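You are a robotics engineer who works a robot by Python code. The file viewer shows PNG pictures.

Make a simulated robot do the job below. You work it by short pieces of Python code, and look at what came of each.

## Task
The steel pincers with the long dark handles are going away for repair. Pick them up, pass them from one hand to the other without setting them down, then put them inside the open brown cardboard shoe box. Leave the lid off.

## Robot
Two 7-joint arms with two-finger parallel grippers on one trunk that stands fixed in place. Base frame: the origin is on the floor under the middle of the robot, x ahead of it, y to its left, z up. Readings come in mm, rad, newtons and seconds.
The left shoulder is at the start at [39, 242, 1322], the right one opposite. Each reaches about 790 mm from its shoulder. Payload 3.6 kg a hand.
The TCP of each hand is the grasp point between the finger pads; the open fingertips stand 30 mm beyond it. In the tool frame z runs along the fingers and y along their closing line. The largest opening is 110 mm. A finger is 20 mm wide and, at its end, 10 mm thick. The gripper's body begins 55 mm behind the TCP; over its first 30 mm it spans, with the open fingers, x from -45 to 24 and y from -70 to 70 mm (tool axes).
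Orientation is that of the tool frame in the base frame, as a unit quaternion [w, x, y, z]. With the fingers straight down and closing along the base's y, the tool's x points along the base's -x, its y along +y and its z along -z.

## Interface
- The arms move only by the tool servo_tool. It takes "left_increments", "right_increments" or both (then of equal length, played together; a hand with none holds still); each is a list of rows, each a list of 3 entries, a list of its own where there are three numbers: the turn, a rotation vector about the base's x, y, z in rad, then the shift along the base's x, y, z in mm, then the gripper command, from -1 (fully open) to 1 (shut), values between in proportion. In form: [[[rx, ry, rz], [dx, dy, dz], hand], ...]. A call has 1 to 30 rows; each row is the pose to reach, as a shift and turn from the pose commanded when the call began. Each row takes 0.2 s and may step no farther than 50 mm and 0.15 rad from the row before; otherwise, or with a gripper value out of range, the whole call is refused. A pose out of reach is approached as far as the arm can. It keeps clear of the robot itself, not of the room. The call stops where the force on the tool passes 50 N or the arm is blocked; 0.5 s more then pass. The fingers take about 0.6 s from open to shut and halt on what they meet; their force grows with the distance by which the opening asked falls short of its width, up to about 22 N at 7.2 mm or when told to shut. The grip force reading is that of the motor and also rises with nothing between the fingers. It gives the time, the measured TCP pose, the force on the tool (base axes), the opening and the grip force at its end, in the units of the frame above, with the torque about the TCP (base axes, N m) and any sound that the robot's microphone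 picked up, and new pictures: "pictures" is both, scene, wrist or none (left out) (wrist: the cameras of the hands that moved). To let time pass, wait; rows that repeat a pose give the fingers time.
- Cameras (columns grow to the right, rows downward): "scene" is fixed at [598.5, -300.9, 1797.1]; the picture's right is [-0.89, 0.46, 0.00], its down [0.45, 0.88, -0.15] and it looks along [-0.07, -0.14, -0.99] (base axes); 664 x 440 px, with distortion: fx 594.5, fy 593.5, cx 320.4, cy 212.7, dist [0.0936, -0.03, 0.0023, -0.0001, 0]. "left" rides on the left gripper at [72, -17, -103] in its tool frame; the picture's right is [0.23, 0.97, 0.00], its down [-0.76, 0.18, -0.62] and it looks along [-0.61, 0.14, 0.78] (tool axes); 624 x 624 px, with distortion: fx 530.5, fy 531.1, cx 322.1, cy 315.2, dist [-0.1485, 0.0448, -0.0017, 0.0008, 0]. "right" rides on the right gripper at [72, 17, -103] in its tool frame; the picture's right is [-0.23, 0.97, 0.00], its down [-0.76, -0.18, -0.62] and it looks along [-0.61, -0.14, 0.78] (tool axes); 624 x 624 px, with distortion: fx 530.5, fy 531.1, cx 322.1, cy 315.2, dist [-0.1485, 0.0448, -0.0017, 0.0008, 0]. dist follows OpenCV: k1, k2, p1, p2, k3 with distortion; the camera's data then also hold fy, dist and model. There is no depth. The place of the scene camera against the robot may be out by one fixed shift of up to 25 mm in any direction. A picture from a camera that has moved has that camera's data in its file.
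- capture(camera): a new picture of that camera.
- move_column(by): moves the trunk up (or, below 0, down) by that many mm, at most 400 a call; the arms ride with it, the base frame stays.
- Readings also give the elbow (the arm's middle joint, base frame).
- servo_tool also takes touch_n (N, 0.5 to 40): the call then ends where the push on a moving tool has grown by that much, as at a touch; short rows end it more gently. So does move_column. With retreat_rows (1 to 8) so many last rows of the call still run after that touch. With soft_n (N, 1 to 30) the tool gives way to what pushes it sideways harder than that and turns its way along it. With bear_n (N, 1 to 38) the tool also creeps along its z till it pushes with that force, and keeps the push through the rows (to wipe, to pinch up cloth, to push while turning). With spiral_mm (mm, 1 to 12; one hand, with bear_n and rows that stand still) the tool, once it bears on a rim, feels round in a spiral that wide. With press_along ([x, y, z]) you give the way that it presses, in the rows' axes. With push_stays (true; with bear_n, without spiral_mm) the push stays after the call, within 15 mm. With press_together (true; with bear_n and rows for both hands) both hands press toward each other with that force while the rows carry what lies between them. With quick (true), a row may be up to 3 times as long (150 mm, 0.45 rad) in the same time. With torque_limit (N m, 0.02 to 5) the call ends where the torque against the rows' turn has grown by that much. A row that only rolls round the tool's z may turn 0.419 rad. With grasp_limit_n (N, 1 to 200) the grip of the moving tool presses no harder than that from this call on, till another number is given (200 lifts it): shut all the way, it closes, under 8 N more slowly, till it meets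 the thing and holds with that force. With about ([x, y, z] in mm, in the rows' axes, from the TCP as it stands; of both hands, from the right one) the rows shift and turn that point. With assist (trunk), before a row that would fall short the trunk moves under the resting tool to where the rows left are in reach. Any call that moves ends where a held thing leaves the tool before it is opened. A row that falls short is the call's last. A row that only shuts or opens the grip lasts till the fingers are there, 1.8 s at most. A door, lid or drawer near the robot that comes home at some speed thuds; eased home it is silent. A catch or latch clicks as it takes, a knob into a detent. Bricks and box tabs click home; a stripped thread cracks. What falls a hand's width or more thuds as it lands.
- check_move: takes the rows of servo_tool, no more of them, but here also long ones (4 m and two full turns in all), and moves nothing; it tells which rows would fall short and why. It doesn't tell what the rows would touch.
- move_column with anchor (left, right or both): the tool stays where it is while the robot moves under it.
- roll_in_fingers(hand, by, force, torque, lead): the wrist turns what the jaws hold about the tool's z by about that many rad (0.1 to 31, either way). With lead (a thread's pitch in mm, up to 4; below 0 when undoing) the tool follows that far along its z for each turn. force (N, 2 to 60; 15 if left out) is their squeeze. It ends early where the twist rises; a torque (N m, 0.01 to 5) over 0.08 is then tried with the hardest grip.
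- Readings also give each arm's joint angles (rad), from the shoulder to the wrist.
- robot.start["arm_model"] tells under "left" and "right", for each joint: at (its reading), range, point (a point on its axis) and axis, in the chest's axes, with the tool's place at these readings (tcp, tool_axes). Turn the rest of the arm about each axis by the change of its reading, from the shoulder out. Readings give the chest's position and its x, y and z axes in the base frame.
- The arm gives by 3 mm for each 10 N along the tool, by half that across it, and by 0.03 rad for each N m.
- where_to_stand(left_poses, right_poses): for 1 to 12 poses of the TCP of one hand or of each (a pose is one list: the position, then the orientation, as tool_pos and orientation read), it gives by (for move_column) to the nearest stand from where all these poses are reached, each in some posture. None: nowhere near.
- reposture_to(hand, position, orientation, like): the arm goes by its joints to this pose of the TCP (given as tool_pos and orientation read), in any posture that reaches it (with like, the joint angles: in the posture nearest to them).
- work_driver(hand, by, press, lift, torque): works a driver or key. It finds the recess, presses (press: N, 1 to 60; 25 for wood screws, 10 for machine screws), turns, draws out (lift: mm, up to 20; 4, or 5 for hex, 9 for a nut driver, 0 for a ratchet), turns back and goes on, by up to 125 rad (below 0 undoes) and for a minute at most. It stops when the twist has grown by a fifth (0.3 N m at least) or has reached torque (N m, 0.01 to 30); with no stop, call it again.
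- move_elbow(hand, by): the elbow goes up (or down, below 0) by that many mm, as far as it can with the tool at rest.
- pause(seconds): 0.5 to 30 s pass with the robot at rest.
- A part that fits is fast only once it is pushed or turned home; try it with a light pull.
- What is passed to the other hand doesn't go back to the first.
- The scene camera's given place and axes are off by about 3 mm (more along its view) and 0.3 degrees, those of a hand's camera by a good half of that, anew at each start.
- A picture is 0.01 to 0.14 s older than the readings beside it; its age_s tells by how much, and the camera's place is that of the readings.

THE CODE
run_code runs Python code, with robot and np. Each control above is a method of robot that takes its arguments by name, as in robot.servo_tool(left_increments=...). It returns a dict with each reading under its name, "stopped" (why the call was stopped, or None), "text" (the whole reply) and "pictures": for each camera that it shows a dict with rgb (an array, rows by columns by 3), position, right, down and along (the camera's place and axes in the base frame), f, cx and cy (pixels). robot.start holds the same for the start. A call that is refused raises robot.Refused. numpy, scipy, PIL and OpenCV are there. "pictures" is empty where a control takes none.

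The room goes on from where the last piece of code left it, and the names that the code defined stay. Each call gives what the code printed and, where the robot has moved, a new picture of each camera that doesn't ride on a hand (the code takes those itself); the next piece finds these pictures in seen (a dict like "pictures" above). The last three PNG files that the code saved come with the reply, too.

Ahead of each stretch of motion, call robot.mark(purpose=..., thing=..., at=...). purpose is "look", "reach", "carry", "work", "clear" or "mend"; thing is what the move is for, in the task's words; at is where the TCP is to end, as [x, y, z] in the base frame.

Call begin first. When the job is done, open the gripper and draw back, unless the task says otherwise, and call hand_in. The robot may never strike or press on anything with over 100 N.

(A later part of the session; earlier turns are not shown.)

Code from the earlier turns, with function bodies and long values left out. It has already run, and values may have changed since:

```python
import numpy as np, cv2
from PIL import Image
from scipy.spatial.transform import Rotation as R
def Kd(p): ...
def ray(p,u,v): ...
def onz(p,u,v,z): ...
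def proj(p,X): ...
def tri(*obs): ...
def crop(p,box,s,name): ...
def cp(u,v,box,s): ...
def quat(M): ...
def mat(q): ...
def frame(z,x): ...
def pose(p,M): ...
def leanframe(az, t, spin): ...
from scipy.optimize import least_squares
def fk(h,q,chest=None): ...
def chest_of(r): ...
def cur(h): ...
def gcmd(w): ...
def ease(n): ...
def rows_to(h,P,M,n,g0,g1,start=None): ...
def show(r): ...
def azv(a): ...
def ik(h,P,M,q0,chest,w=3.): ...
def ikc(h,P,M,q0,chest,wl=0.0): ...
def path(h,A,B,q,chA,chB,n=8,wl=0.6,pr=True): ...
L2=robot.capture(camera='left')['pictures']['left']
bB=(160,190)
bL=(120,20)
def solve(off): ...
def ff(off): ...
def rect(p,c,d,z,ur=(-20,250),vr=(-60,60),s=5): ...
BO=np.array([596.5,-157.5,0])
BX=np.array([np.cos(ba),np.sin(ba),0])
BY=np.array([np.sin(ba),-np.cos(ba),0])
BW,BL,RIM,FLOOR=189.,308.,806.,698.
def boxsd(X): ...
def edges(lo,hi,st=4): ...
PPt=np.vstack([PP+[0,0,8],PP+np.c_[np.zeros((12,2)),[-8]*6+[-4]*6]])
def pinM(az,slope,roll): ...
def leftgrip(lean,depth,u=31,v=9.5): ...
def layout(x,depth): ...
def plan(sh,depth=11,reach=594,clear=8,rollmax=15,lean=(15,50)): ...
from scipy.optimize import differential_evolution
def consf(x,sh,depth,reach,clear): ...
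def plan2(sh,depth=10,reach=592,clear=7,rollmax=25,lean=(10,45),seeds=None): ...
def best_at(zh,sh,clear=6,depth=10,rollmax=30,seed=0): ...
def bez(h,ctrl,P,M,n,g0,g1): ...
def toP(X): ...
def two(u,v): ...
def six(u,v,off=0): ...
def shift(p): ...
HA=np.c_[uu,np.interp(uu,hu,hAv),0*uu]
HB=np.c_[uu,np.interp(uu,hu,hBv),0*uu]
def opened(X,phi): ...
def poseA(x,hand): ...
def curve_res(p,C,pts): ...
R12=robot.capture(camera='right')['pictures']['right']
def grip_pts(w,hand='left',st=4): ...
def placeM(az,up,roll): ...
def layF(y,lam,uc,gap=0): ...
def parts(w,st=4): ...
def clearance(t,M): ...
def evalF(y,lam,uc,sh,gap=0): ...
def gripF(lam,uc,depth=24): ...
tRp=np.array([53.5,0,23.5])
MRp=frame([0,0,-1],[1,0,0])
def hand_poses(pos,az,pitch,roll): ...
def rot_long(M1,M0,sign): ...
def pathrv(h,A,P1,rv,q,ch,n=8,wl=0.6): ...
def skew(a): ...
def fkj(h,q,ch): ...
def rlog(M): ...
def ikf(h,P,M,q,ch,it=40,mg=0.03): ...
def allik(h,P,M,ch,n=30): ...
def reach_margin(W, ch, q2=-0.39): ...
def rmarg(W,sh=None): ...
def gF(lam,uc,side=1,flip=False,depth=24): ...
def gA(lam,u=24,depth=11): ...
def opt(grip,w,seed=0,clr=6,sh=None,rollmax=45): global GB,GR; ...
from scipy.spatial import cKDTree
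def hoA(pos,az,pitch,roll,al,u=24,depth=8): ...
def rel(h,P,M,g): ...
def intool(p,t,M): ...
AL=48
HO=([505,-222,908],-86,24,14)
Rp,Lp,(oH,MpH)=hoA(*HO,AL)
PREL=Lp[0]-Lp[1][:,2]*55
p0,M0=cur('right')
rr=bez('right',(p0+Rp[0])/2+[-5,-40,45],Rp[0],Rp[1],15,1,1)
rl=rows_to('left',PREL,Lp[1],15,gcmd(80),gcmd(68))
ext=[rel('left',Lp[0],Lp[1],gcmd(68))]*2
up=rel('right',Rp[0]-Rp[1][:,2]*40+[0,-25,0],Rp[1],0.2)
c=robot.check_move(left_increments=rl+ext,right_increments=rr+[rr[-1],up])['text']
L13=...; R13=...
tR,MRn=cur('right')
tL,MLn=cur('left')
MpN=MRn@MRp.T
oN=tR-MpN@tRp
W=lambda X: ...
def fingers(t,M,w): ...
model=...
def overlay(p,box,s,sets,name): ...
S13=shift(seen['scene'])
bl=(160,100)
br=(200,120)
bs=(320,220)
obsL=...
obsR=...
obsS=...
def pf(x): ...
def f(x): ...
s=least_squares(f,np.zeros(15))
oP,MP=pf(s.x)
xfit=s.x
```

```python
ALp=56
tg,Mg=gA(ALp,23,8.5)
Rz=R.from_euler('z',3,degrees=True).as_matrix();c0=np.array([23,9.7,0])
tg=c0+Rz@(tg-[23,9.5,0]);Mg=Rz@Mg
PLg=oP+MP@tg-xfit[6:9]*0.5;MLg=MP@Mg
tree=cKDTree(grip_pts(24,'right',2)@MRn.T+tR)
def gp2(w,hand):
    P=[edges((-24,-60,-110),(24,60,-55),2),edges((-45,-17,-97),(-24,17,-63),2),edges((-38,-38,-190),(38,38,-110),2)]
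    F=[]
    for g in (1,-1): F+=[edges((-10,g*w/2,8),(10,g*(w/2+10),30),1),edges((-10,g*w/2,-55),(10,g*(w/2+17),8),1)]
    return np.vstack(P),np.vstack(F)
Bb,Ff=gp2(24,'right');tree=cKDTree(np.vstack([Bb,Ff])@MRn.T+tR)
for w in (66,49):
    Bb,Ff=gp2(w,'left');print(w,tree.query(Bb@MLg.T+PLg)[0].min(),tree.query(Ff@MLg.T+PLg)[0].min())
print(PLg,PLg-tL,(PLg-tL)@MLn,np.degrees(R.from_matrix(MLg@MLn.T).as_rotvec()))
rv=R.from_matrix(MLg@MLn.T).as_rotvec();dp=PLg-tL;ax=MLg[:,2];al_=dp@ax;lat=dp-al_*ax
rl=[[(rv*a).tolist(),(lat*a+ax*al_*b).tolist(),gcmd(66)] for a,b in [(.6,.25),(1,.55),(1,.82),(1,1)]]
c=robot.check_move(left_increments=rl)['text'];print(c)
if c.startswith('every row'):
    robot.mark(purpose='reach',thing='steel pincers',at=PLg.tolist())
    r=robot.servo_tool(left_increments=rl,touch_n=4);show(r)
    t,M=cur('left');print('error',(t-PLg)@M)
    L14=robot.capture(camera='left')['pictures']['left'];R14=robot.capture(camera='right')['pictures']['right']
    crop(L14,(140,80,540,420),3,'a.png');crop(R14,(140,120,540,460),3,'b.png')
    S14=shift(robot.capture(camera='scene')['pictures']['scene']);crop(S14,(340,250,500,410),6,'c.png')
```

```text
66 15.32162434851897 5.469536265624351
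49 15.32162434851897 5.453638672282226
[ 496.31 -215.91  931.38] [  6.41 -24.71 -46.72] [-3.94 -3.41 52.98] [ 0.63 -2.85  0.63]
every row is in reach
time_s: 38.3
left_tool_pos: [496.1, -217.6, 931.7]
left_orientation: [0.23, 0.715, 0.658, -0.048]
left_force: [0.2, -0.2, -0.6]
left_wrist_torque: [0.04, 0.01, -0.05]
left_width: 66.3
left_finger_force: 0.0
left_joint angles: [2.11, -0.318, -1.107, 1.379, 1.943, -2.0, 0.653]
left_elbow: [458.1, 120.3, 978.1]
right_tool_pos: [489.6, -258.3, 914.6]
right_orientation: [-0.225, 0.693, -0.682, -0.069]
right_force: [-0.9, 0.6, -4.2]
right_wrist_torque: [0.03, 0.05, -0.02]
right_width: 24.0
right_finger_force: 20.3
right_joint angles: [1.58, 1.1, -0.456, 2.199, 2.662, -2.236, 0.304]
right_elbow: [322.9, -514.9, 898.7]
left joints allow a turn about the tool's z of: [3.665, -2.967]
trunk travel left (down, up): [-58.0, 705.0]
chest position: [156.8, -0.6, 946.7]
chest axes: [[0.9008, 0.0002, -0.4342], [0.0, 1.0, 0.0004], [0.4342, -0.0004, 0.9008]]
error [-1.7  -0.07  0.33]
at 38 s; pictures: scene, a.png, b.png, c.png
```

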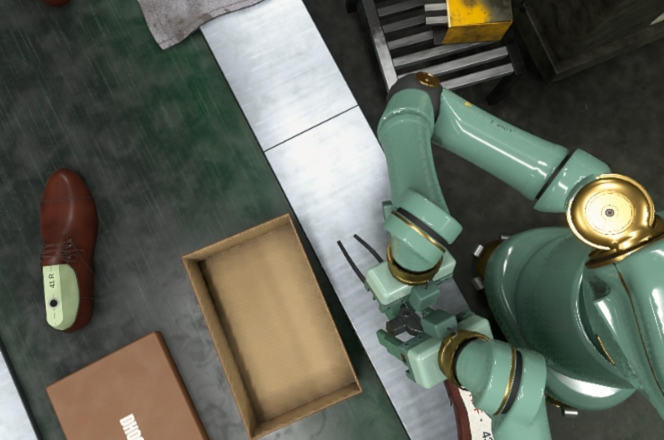

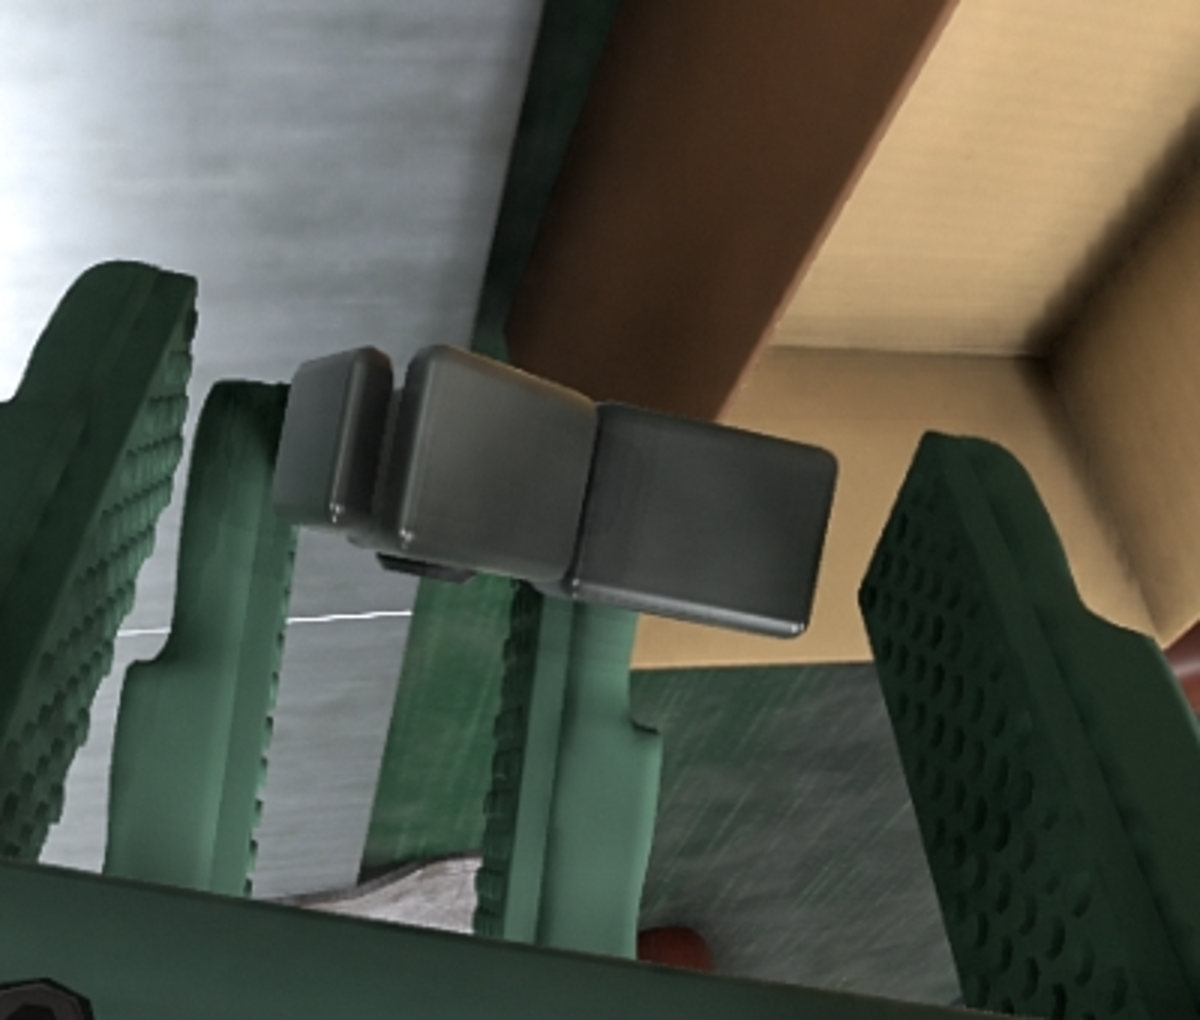

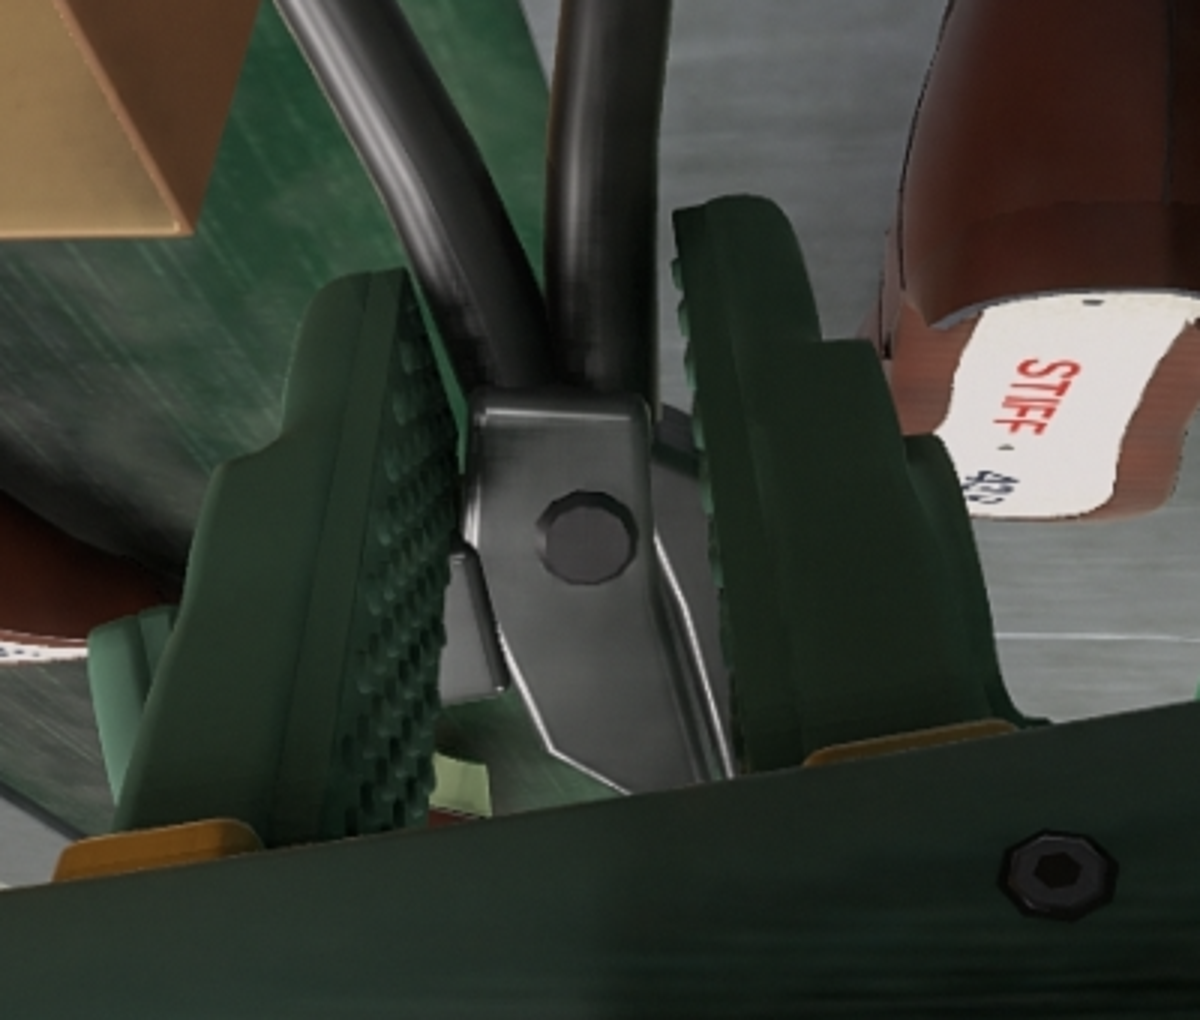

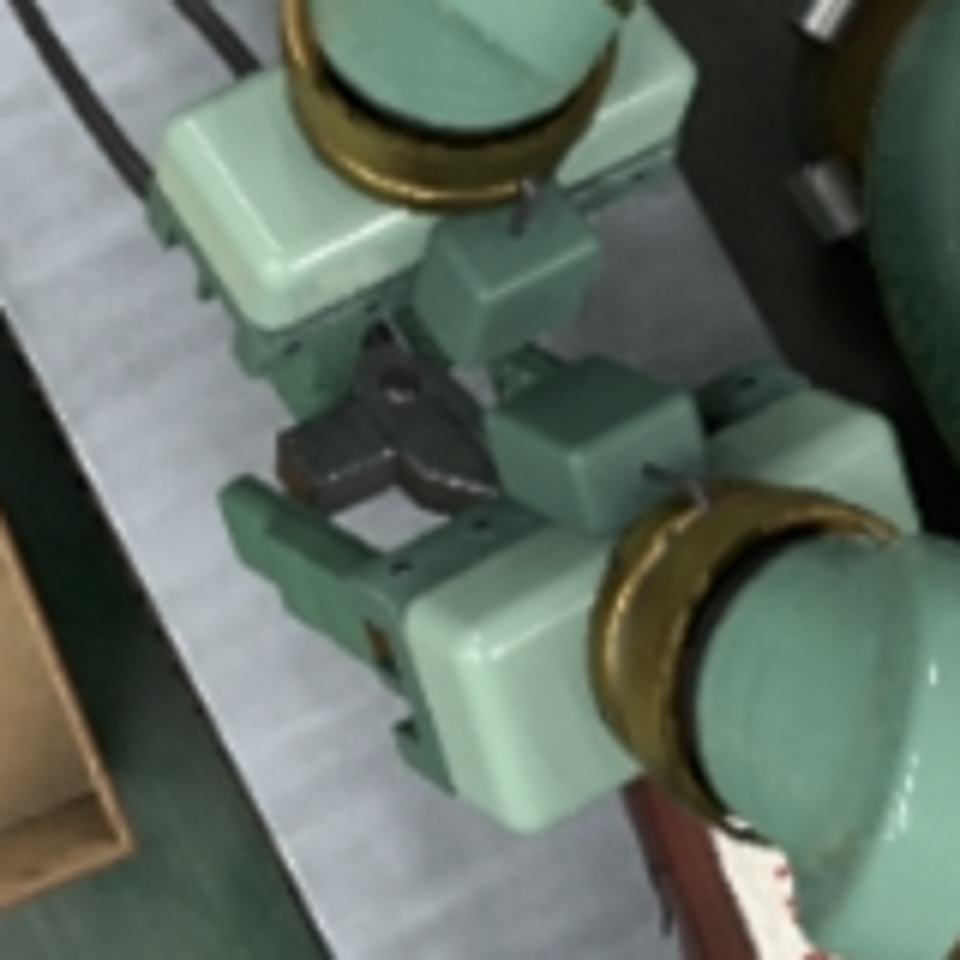

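```python
tL2,ML2=cur('left');b14=(140,80)
Lc=dict(L14);Lc['position']=L14['position']+xfit[6:9];Lc0=dict(L13);Lc0['position']=L13['position']+xfit[6:9]
for name,a,b in (('ham top',(860,444),(795,629)),('ham bot',(898,276),(830,460)),('ham in top',(632,384),(575,588)),('tip top',(453,288),(404,538)),('ridge top',(336,296),(275,512)),('ridge bot',(352,165),(297,368))):
    X,e=tri((Lc0,*cp(*a,bl,4)),(Lc,*cp(*b,b14,3)));print(name,(X-tL2)@ML2,e)
for X in ([22.5,33.5,7],[22.5,33.5,-7],[20,-14.5,6],[20,-14.5,-6],[39,34,0]):
    print(X,(oP+MP@np.array(X,float)-tL2)@ML2,proj(Lc,oP+MP@np.array(X,float))[0])
print(cp(795,629,b14,3),cp(830,460,b14,3),cp(275,512,b14,3),cp(297,368,b14,3))
```

```text
ham top [-1.58 23.57 11.71] [0.1, 0.1]
ham bot [11.02 23.61 20.12] [0.2, 0.2]
ham in top [0.33 2.85 8.48] [0.1, 0.1]
tip top [ 12.3  -12.85  -7.58] [0.1, 0.1]
ridge top [  0.91 -23.02  10.41] [0.1, 0.1]
ridge bot [  7.85 -24.23  22.61] [0.6, 0.6]
[22.5, 33.5, 7] [-4.   24.39 18.3 ] [401.51 283.08]
[22.5, 33.5, -7] [ 7.65 24.41 26.07] [411.33 233.77]
[20, -14.5, 6] [ -0.47 -23.45  15.  ] [231.14 245.2 ]
[20, -14.5, -6] [  9.51 -23.42  21.66] [239.77 199.42]
[39, 34, 0] [-7.34 24.14 35.91] [390.55 258.85]
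(404.6666666666667, 289.33333333333337) (416.3333333333333, 233.0) (231.33333333333331, 250.33333333333334) (238.66666666666669, 202.33333333333331)
at 38 s; pictures: none, as the robot has not moved
```

```python
sh_=(ML2@[2.5,0,1.0]).tolist()
robot.mark(purpose='reach',thing='steel pincers',at=(tL2+sh_).tolist())
r=robot.servo_tool(left_increments=[[[0,0,0],sh_,gcmd(55)],[[0,0,0],sh_,1.0],[[0,0,0],sh_,1.0]]);show(r)
L15=robot.capture(camera='left')['pictures']['left'];R15=robot.capture(camera='right')['pictures']['right']
crop(L15,(140,80,540,420),3,'a.png');crop(R15,(140,120,540,460),3,'b.png')
```

```text
time_s: 39.3
left_tool_pos: [497.2, -215.6, 929.7]
left_orientation: [0.231, 0.714, 0.659, -0.046]
left_force: [0.1, -2.4, 1.4]
left_mean force: [0.68, -3.02, 0.65]
left_wrist_torque: [-0.14, -0.04, 0.04]
left_width: 49.4
left_finger_force: 22.1
left_joint angles: [2.108, -0.312, -1.11, 1.386, 1.939, -2.0, 0.654]
left_elbow: [460.9, 120.2, 980.2]
right_tool_pos: [489.9, -258.5, 915.3]
right_orientation: [-0.227, 0.693, -0.681, -0.07]
right_force: [0.4, 2.4, -4.6]
right_mean force: [-0.94, 3.2, -4.39]
right_wrist_torque: [0.08, 0.08, -0.02]
right_width: 24.0
right_finger_force: 19.9
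right_joint angles: [1.573, 1.1, -0.449, 2.201, 2.658, -2.231, 0.298]
right_elbow: [321.9, -514.3, 896.9]
left joints allow a turn about the tool's z of: [3.665, -2.967]
trunk travel left (down, up): [-58.0, 705.0]
chest position: [156.9, -0.6, 946.7]
chest axes: [[0.9008, 0.0002, -0.4342], [0.0, 1.0, 0.0005], [0.4342, -0.0004, 0.9008]]
at 39 s; pictures: scene, a.png, b.png
```

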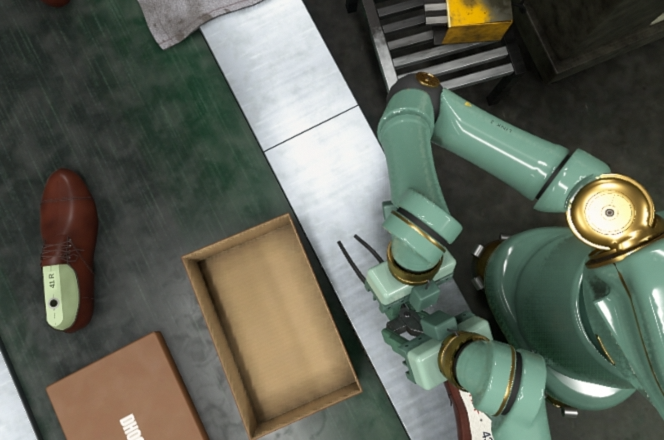

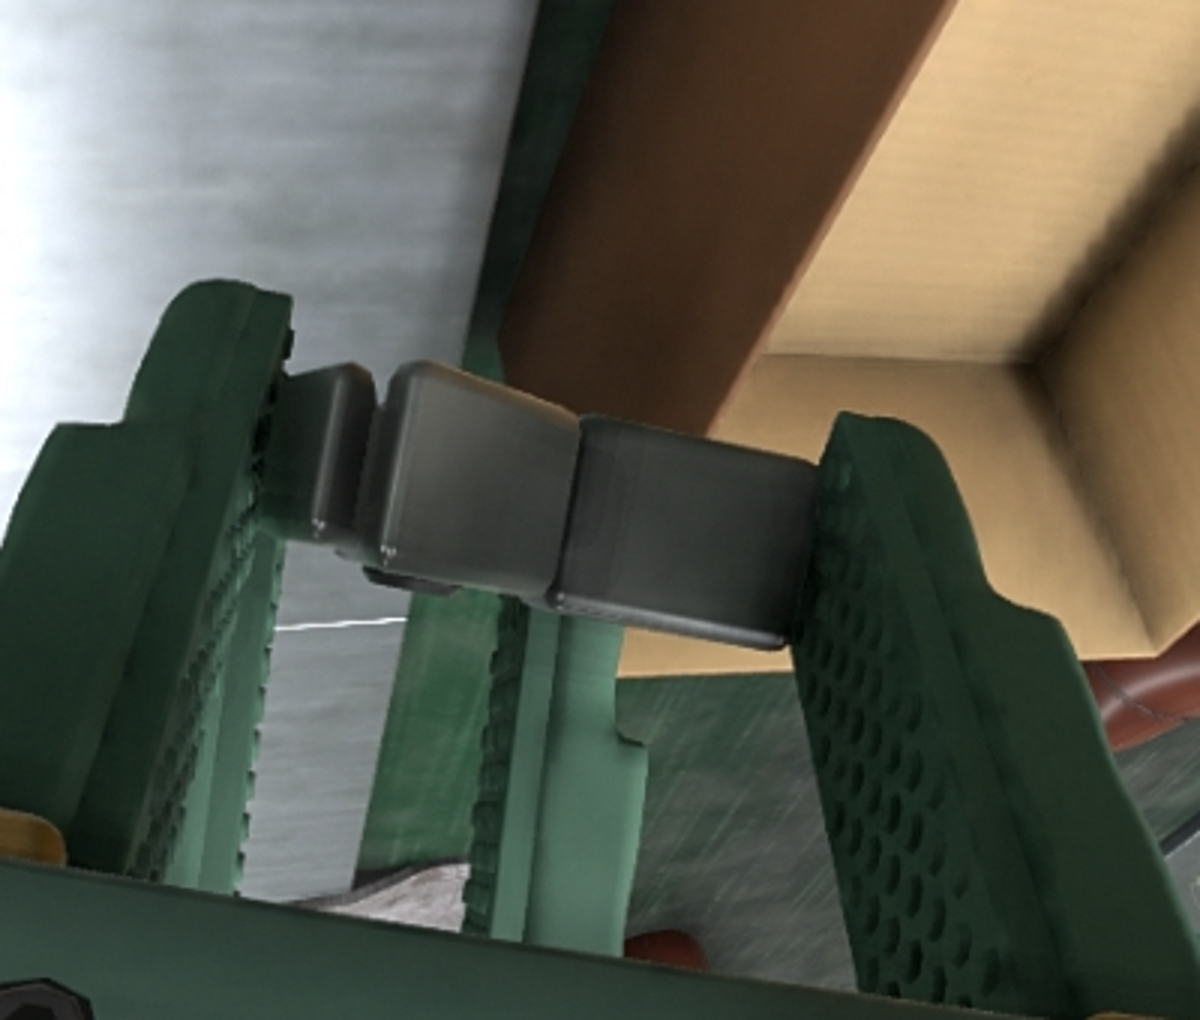

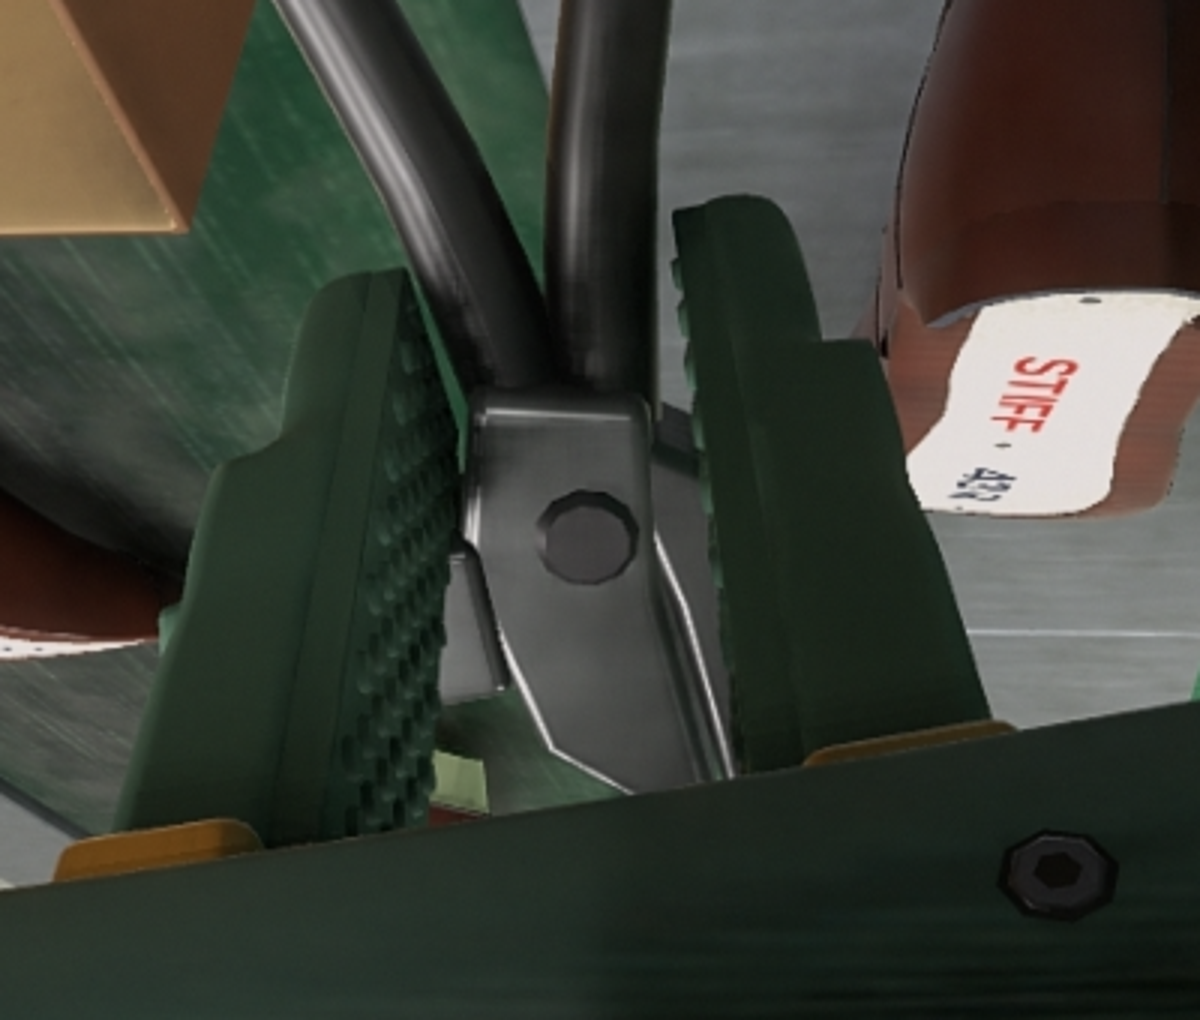

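```python
tR,MRn=cur('right')
back=MRn@[14,0,-38]
robot.mark(purpose='clear',thing='steel pincers',at=(tR+back).tolist())
rr=[[[0,0,0],[0,0,0],gcmd(21)],[[0,0,0],[0,0,0],gcmd(28)],[[0,0,0],(MRn@[1.5,0,0]).tolist(),gcmd(38)],[[0,0,0],(MRn@[4,0,-12]).tolist(),gcmd(42)],[[0,0,0],back.tolist(),gcmd(44)]]
print(robot.check_move(right_increments=rr)['text'])
r=robot.servo_tool(right_increments=rr);show(r)
L16=robot.capture(camera='left')['pictures']['left'];R16=robot.capture(camera='right')['pictures']['right']
crop(L16,(140,80,540,420),3,'a.png');Image.fromarray(R16['rgb']).save('b.png')
S16=shift(robot.capture(camera='scene')['pictures']['scene']);crop(S16,(320,220,500,420),6,'c.png')
```

```text
every row is in reach
time_s: 41.3
left_tool_pos: [497.1, -214.9, 928.3]
left_orientation: [0.23, 0.714, 0.659, -0.045]
left_force: [-0.2, 0.7, -0.8]
left_wrist_torque: [0.09, 0.02, -0.01]
left_width: 48.9
left_finger_force: 20.7
left_joint angles: [2.117, -0.312, -1.11, 1.388, 1.95, -2.007, 0.66]
left_elbow: [460.0, 122.3, 973.8]
right_tool_pos: [483.2, -286.5, 944.5]
right_orientation: [-0.23, 0.694, -0.679, -0.069]
right_force: [0.1, -0.2, 0.4]
right_wrist_torque: [-0.03, 0.02, 0.01]
right_width: 44.4
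right_finger_force: 0.0
right_joint angles: [1.658, 1.176, -0.44, 2.133, 2.8, -2.299, 0.278]
right_elbow: [308.8, -526.7, 912.3]
right joints allow a turn about the tool's z of: [2.967, -3.316]
trunk travel left (down, up): [-58.0, 705.0]
chest position: [159.0, -1.1, 944.1]
chest axes: [[0.8991, 0.0001, -0.4377], [0.0, 1.0, 0.0003], [0.4377, -0.0003, 0.8991]]
at 41 s; pictures: scene, a.png, b.png, c.png
```

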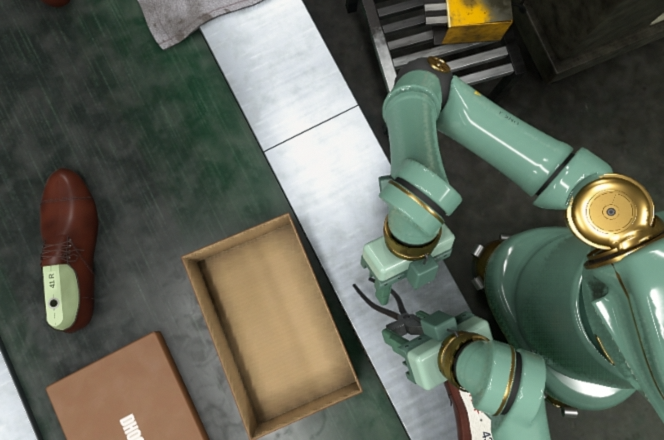

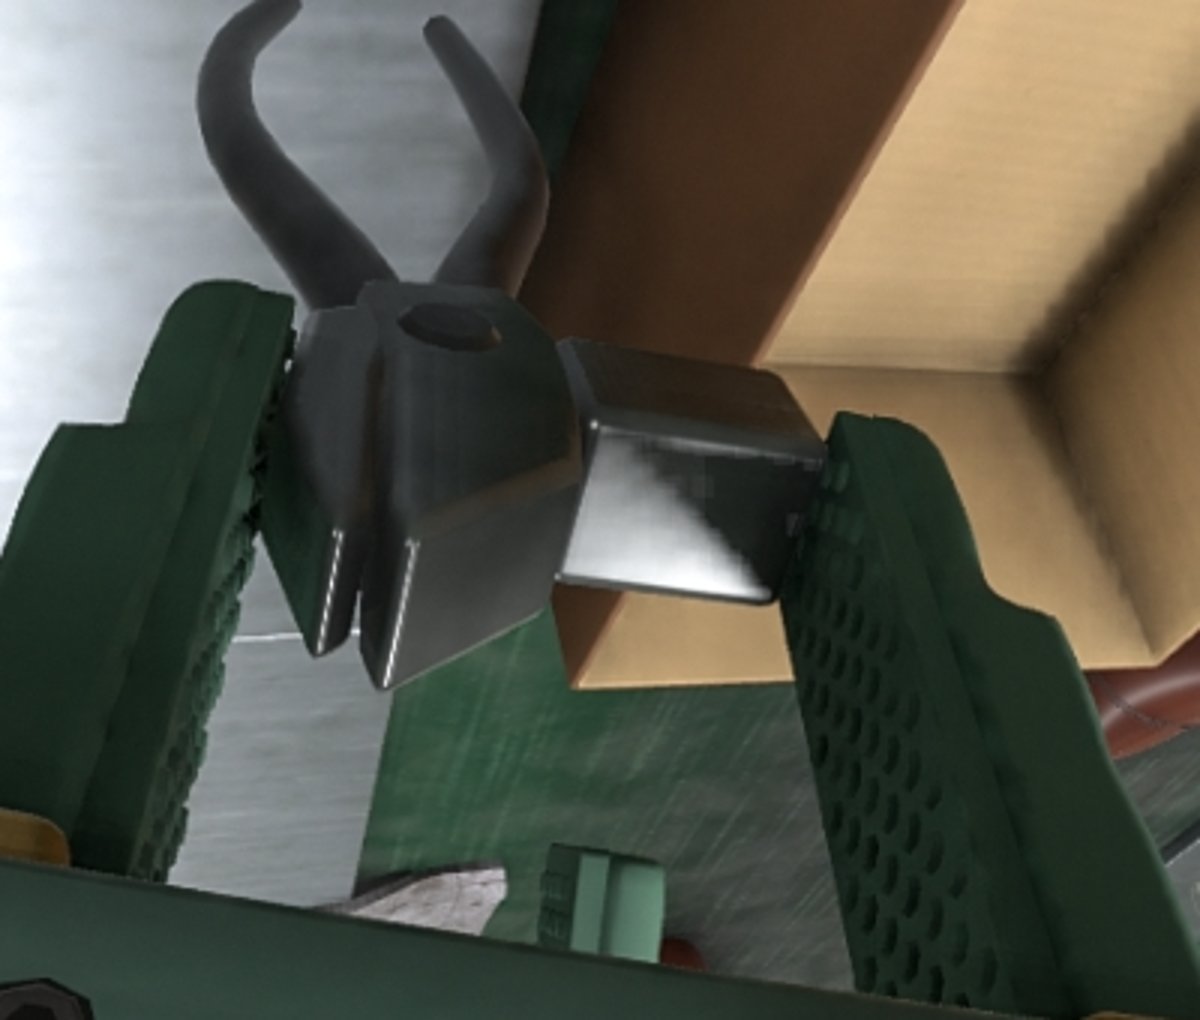

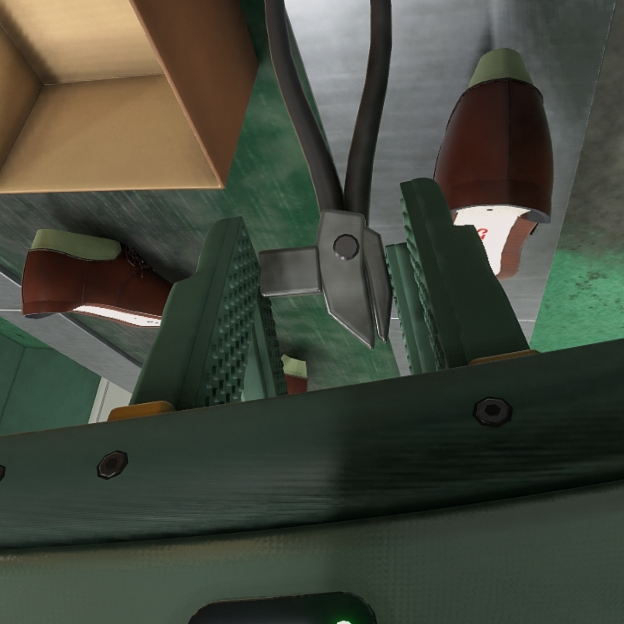

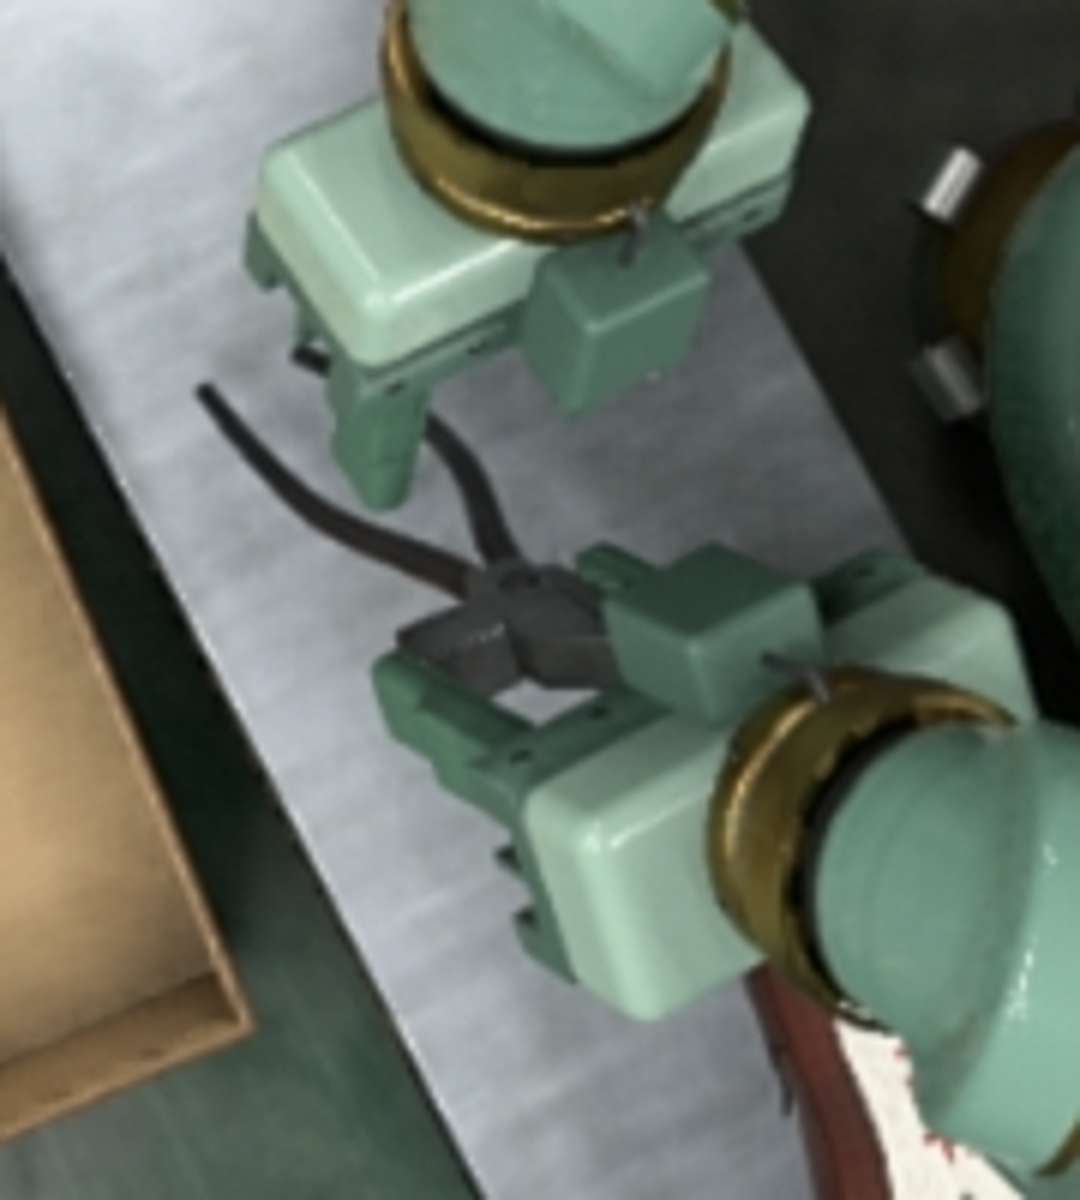

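```python
L17=robot.capture(camera='left')['pictures']['left'];R17=robot.capture(camera='right')['pictures']['right'];S17=shift(robot.capture(camera='scene')['pictures']['scene'])
Image.fromarray(np.hstack([np.array(Image.fromarray(p['rgb']).crop((140,40,440,340)).resize((750,750),Image.BICUBIC)) for p in (L16,L17)])).save('a.png')
def fitpose(sets,o0,M0):
    def pf(x):
        Rm=R.from_rotvec(np.radians(x[:3])).as_matrix();piv=np.array([23,0,0.]);return o0+M0@(piv-Rm@piv+x[3:6]),M0@Rm
    def f(x):
        o,M=pf(x);res=[]
        for p,off,ob,wt in sets:
            pc=dict(p);pc['position']=p['position']+off
            for X,uv in ob: res+=list(wt*(proj(pc,o+M@np.array(X,float))[0]-uv))
        return np.array(res)
    s=least_squares(f,[0,25,0,0,0,0],loss='soft_l1');print(s.x,round(s.cost,1));return pf(s.x)
oL=[(X,cp(*uv,b14,3)) for X,uv in [([22.5,33.5,7],(768,598)),([22.5,12,7],(560,578)),([22.5,33.5,-7],(818,462)),([22.5,12,-7],(594,425)),([1.5,-5,7],(385,683)),([1.5,-5,-7],(413,540)),([38,.3,-8],(450,327)),([215,15,0],(438,28)),([215,-14,0],(290,3))]]
oR=[([38,.3,8.5],(346,247)),([1.5,-5,7],(373,346)),([15,9,7],(329,315)),([22.5,12,7],(321,291)),([39,11.5,7],(318,250))]
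oS=[(X,cp(*uv,bs,6)) for X,uv in [([216,15,0],(203,390)),([216,-14,0],(302,353)),([38,.3,8.5],(521,578))]]
oQ,MQ=fitpose([(L16,xfit[6:9],oL,.35),(R16,xfit[12:15],oR,.35),(S16,xfit[9:12],oS,1)],oP,MP)
tL,MLn=cur('left')
print('slope',np.degrees(np.arcsin(-MQ[2,0])),'ends',oQ+MQ@[216,15,0],oQ+MQ@[216,-15,0])
for X in ([22.5,33.5,7],[22.5,33.5,-7],[20,-14.5,6],[20,-14.5,-6],[216,0,0]): print(X,(oQ+MQ@np.array(X,float)-tL)@MLn)
```

```text
[-2.69 29.41 -4.1  -0.32 -0.05 -1.94] 17.1
slope 62.291039030068866 ends [ 528.64 -310.63  739.52] [ 499.12 -308.23  734.7 ]
[22.5, 33.5, 7] [-6.92 24.12 23.02]
[22.5, 33.5, -7] [ 7.04 24.1  24.11]
[20, -14.5, 6] [ -5.34 -23.21  14.71]
[20, -14.5, -6] [  6.63 -23.23  15.64]
[216, 0, 0] [-14.65 -33.02 210.87]
at 41 s; pictures: a.png
```

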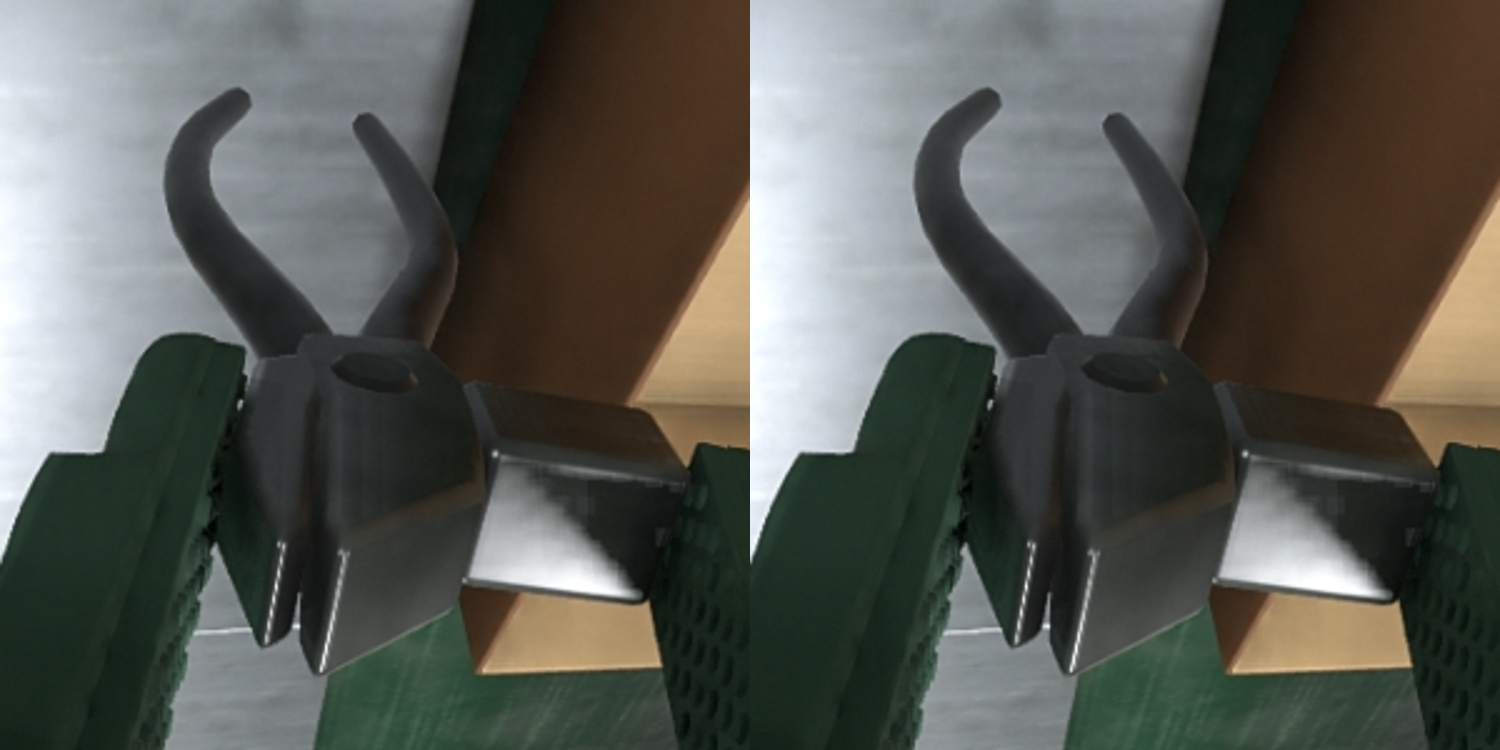

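```python
def off(p,o): p=dict(p);p['position']=p['position']+o;return p
L16c=off(L16,xfit[6:9]);R16c=off(R16,xfit[12:15]);S16c=off(S16,xfit[9:12])
print('rim nl',tri((R16c,224,187.5),(L2,*cp(662,460,bL,3)),(S16c,*cp(807,803,bB,4))))
print('rim nr',tri((L16c,*cp(573,688,b14,3)),(S16c,*cp(515,94,bB,4))))
print('rim fr',tri((L16c,*cp(1156,667,b14,3)),(L2,*cp(408,925,bL,3)),(S16c,*cp(87,271,bB,4))))
print('floor fr',tri((L16c,*cp(1035,372,b14,3)),(L2,*cp(388,686,bL,3)),(S16c,*cp(152,291,bB,4))))
print('floor fl',tri((R16c,43,84),(S16c,*cp(390,940,bB,4))))
print('floor nl',tri((R16c,163,75),(S16c,*cp(783,768,bB,4))))
cs=np.array([BO+a*BX+b*BY+[0,0,z] for z in (RIM,FLOOR) for a,b in ((0,0),(BW,0),(BW,BL),(0,BL))]);print(cs)
def boxlines(z):
    c=[BO+a*BX+b*BY+[0,0,z] for a,b in ((0,0),(BW,0),(BW,BL),(0,BL),(0,0))]
    return np.vstack([np.linspace(c[i],c[i+1],25) for i in range(4)])
def front(p,X): 
    c=(X-p['position']);k=c@p['along']>0.62*np.linalg.norm(c,axis=1);return X[k]
overlay(L16c,(0,0,624,624),2,[(front(L16c,boxlines(RIM)),(255,0,0)),(front(L16c,boxlines(FLOOR)),(0,255,255))],'a.png')
overlay(R16c,(0,0,312,312),3,[(front(R16c,boxlines(RIM)),(255,0,0)),(front(R16c,boxlines(FLOOR)),(0,255,255))],'b.png')
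```

```text
rim nl (array([ 598.04, -159.95,  801.8 ]), [2.5, 1.3, 1.5])
rim nr (array([ 575.25, -465.56,  804.27]), [0.4, 0.4])
rim fr (array([ 762.7 , -480.17,  804.91]), [1.0, 1.1, 0.2])
floor fr (array([ 759.51, -477.67,  694.54]), [1.7, 1.5, 0.4])
floor fl (array([ 787.36, -174.85,  685.06]), [1.5, 1.5])
floor nl (array([ 617.51, -187.3 ,  746.15]), [24.0, 24.0])
[[ 596.5  -157.5   806.  ]
 [ 784.92 -172.33  806.  ]
 [ 760.75 -479.38  806.  ]
 [ 572.33 -464.55  806.  ]
 [ 596.5  -157.5   698.  ]
 [ 784.92 -172.33  698.  ]
 [ 760.75 -479.38  698.  ]
 [ 572.33 -464.55  698.  ]]
at 41 s; pictures: a.png, b.png
```

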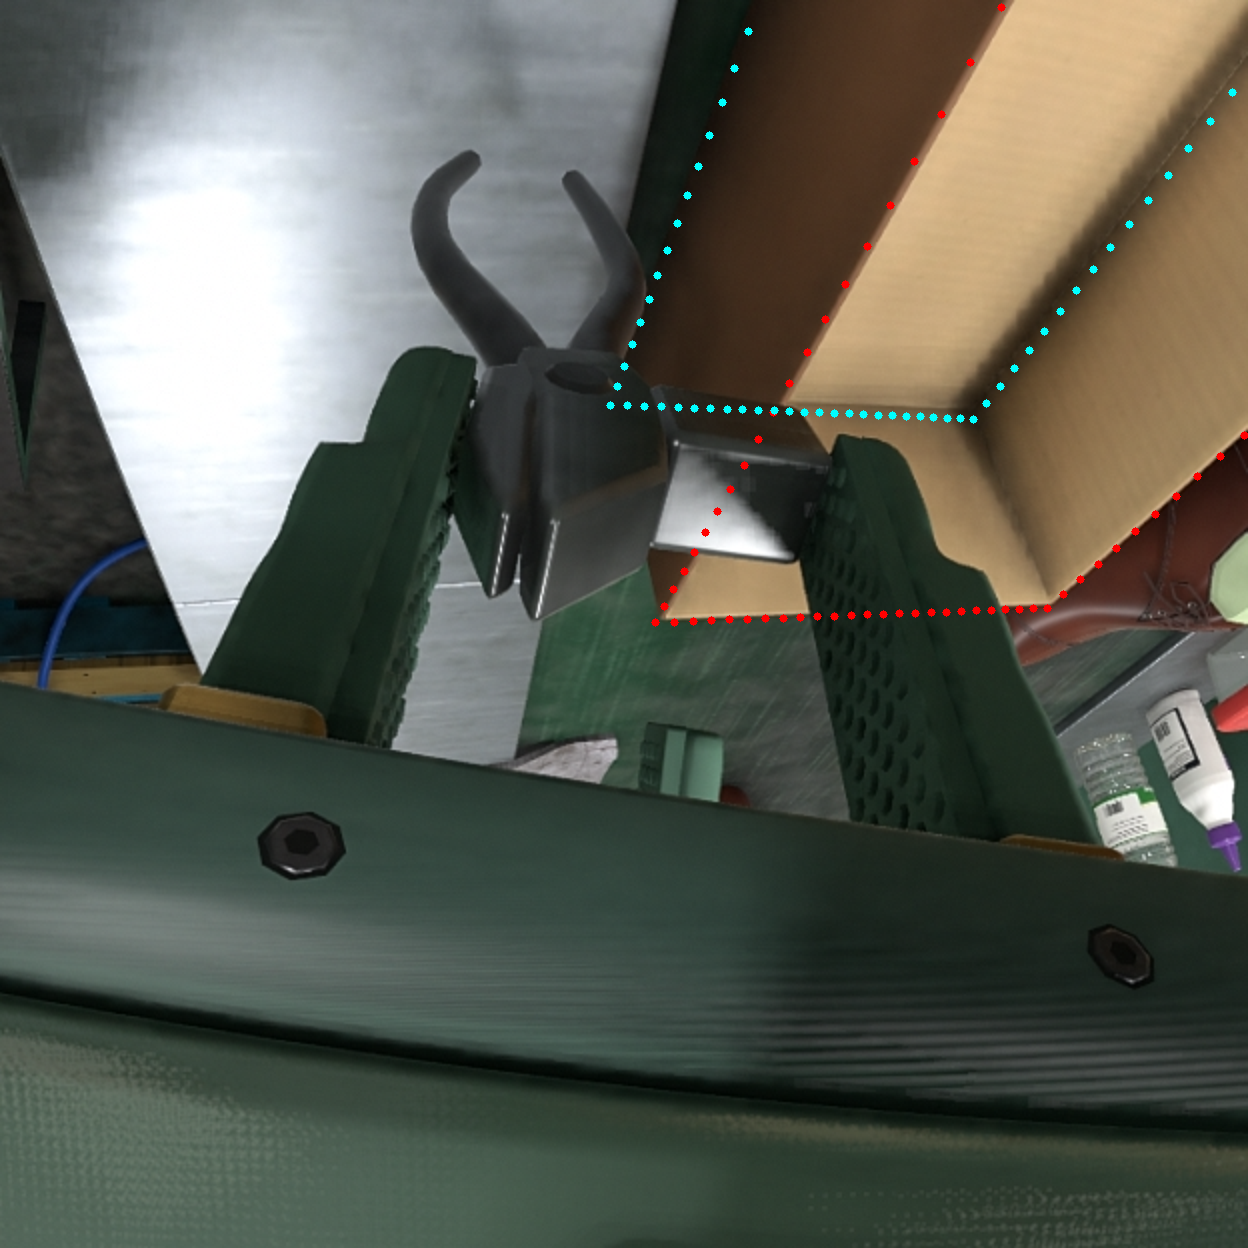

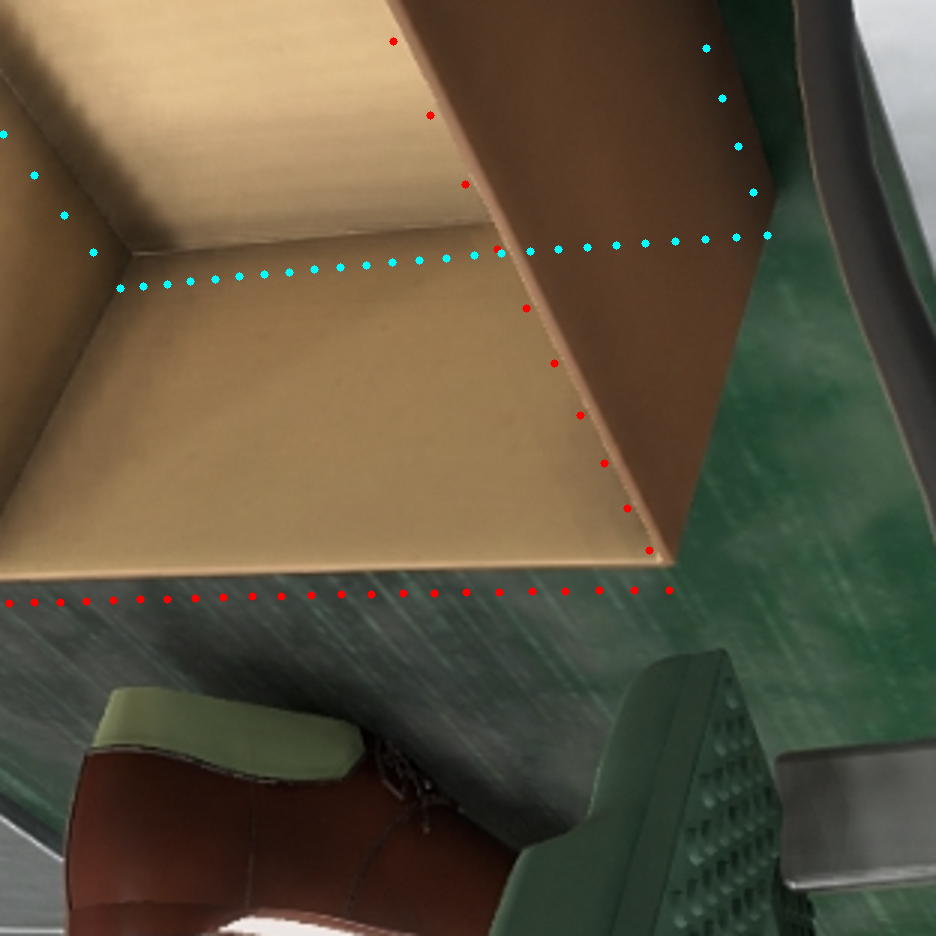

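```python
BO=np.array([597.5,-159.5,0]);RIM=804.;FLOOR=696.;BL=306.
ot=(oQ-tL)@MLn;Mt=MLn.T@MQ;PIV=np.array([0,0,21.])
PINt=np.vstack([PPt,HA[::6]+[0,3.5,-3.5],HB[::6]+[0,-3.5,-3.5],HA[-1:]+[0,0,-3.3],HB[-1:]+[0,0,-3.3]])@Mt.T+ot
ENDt=np.array([216,0,0])@Mt.T+ot;HEADt=np.array([25,5,0])@Mt.T+ot;COMt=np.array([63,4,0])@Mt.T+ot
def piv(X,psi):
    c,s=np.cos(psi),np.sin(psi);Rm=np.array([[c,0,-s],[0,1,0],[s,0,c]]);return (X-PIV)@Rm.T+PIV
def handM(az,lean,roll): return R.from_rotvec(azv(az)*np.radians(roll)).as_matrix()@leanframe(az,lean,az+180)
def psi_floor(t,M):
    g=lambda p:(piv(PINt,p)@M[2]+t[2]).min()-FLOOR
    if g(0)>=0: return 0.
    lo,hi=0,1.35
    if g(hi)<0: return hi
    for _ in range(12):
        m=(lo+hi)/2
        if g(m)<0: lo=m
        else: hi=m
    return hi
GB,GR=parts(62,5)
def evp(y,sh=None,rise=0):
    t=np.array(y[:3],float);M=handM(*y[3:6]);ps=psi_floor(t,M);X=piv(PINt,ps)@M.T+t;a=(X-BO)@BX;b=(X-BO)@BY
    ins=np.minimum(np.minimum(a-3,BW-3-a),np.minimum(b-3,BL-3-b));pm=np.maximum(ins,X[:,2]-RIM).min()
    e=piv(ENDt,ps)@M.T+t;h=piv(HEADt,ps)@M.T+t
    return dict(reach=rmarg(t-190*M[:,2],sh),clear=clearance(t,M),pin=pm,floor=(GB@M[2]+t[2]).min()-FLOOR,head=h[2]-FLOOR,psi=np.degrees(ps),end=e,slope=np.degrees(np.arcsin((h[2]-e[2])/np.linalg.norm(h-e))),low=X[:,2].min()-FLOOR)
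def pr(y,**k):
    e=evp(y,**k);print(np.array(y).round(1),{k:(np.round(v,0).tolist()) for k,v in e.items()})
for rmax in (12,25):
  for seed in (0,1):
    def f(y):
        e=evp(y);return e['head']+20*max(0,7-e['clear'])+5*max(0,14-e['pin'])+5*max(0,3-e['floor'])+5*max(0,5-e['reach'])+0.1*e['psi']
    s=differential_evolution(f,[(630,730),(-280,-190),(725,800),(-105,-55),(10,50),(-5,rmax)],seed=seed,maxiter=45,popsize=12,polish=False);pr(s.x)
print(MLn[:,2],handM(-85,26,10)[:,2])
```

```text
[ 685.  -243.4  753.5  -85.8   35.8   11.3] {'reach': 5.0, 'clear': 7.0, 'pin': 22.0, 'floor': 20.0, 'head': 40.0, 'psi': 41.0, 'end': [676.0, -445.0, 703.0], 'slope': 10.0, 'low': 0.0}
[ 681.1 -243.2  754.2  -87.2   35.6   10.4] {'reach': 5.0, 'clear': 8.0, 'pin': 23.0, 'floor': 21.0, 'head': 40.0, 'psi': 41.0, 'end': [667.0, -445.0, 703.0], 'slope': 10.0, 'low': 0.0}
[ 683.4 -245.   756.   -84.1   36.7    9.5] {'reach': 5.0, 'clear': 7.0, 'pin': 20.0, 'floor': 24.0, 'head': 42.0, 'psi': 39.0, 'end': [680.0, -447.0, 703.0], 'slope': 11.0, 'low': 0.0}
[ 687.  -242.5  754.6  -84.2   35.2   12.1] {'reach': 5.0, 'clear': 7.0, 'pin': 24.0, 'floor': 20.0, 'head': 40.0, 'psi': 42.0, 'end': [685.0, -444.0, 703.0], 'slope': 10.0, 'low': 0.0}
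[ 0.24 -0.39 -0.89] [ 0.19 -0.42 -0.89]
at 41 s; pictures: none, as the robot has not moved
```

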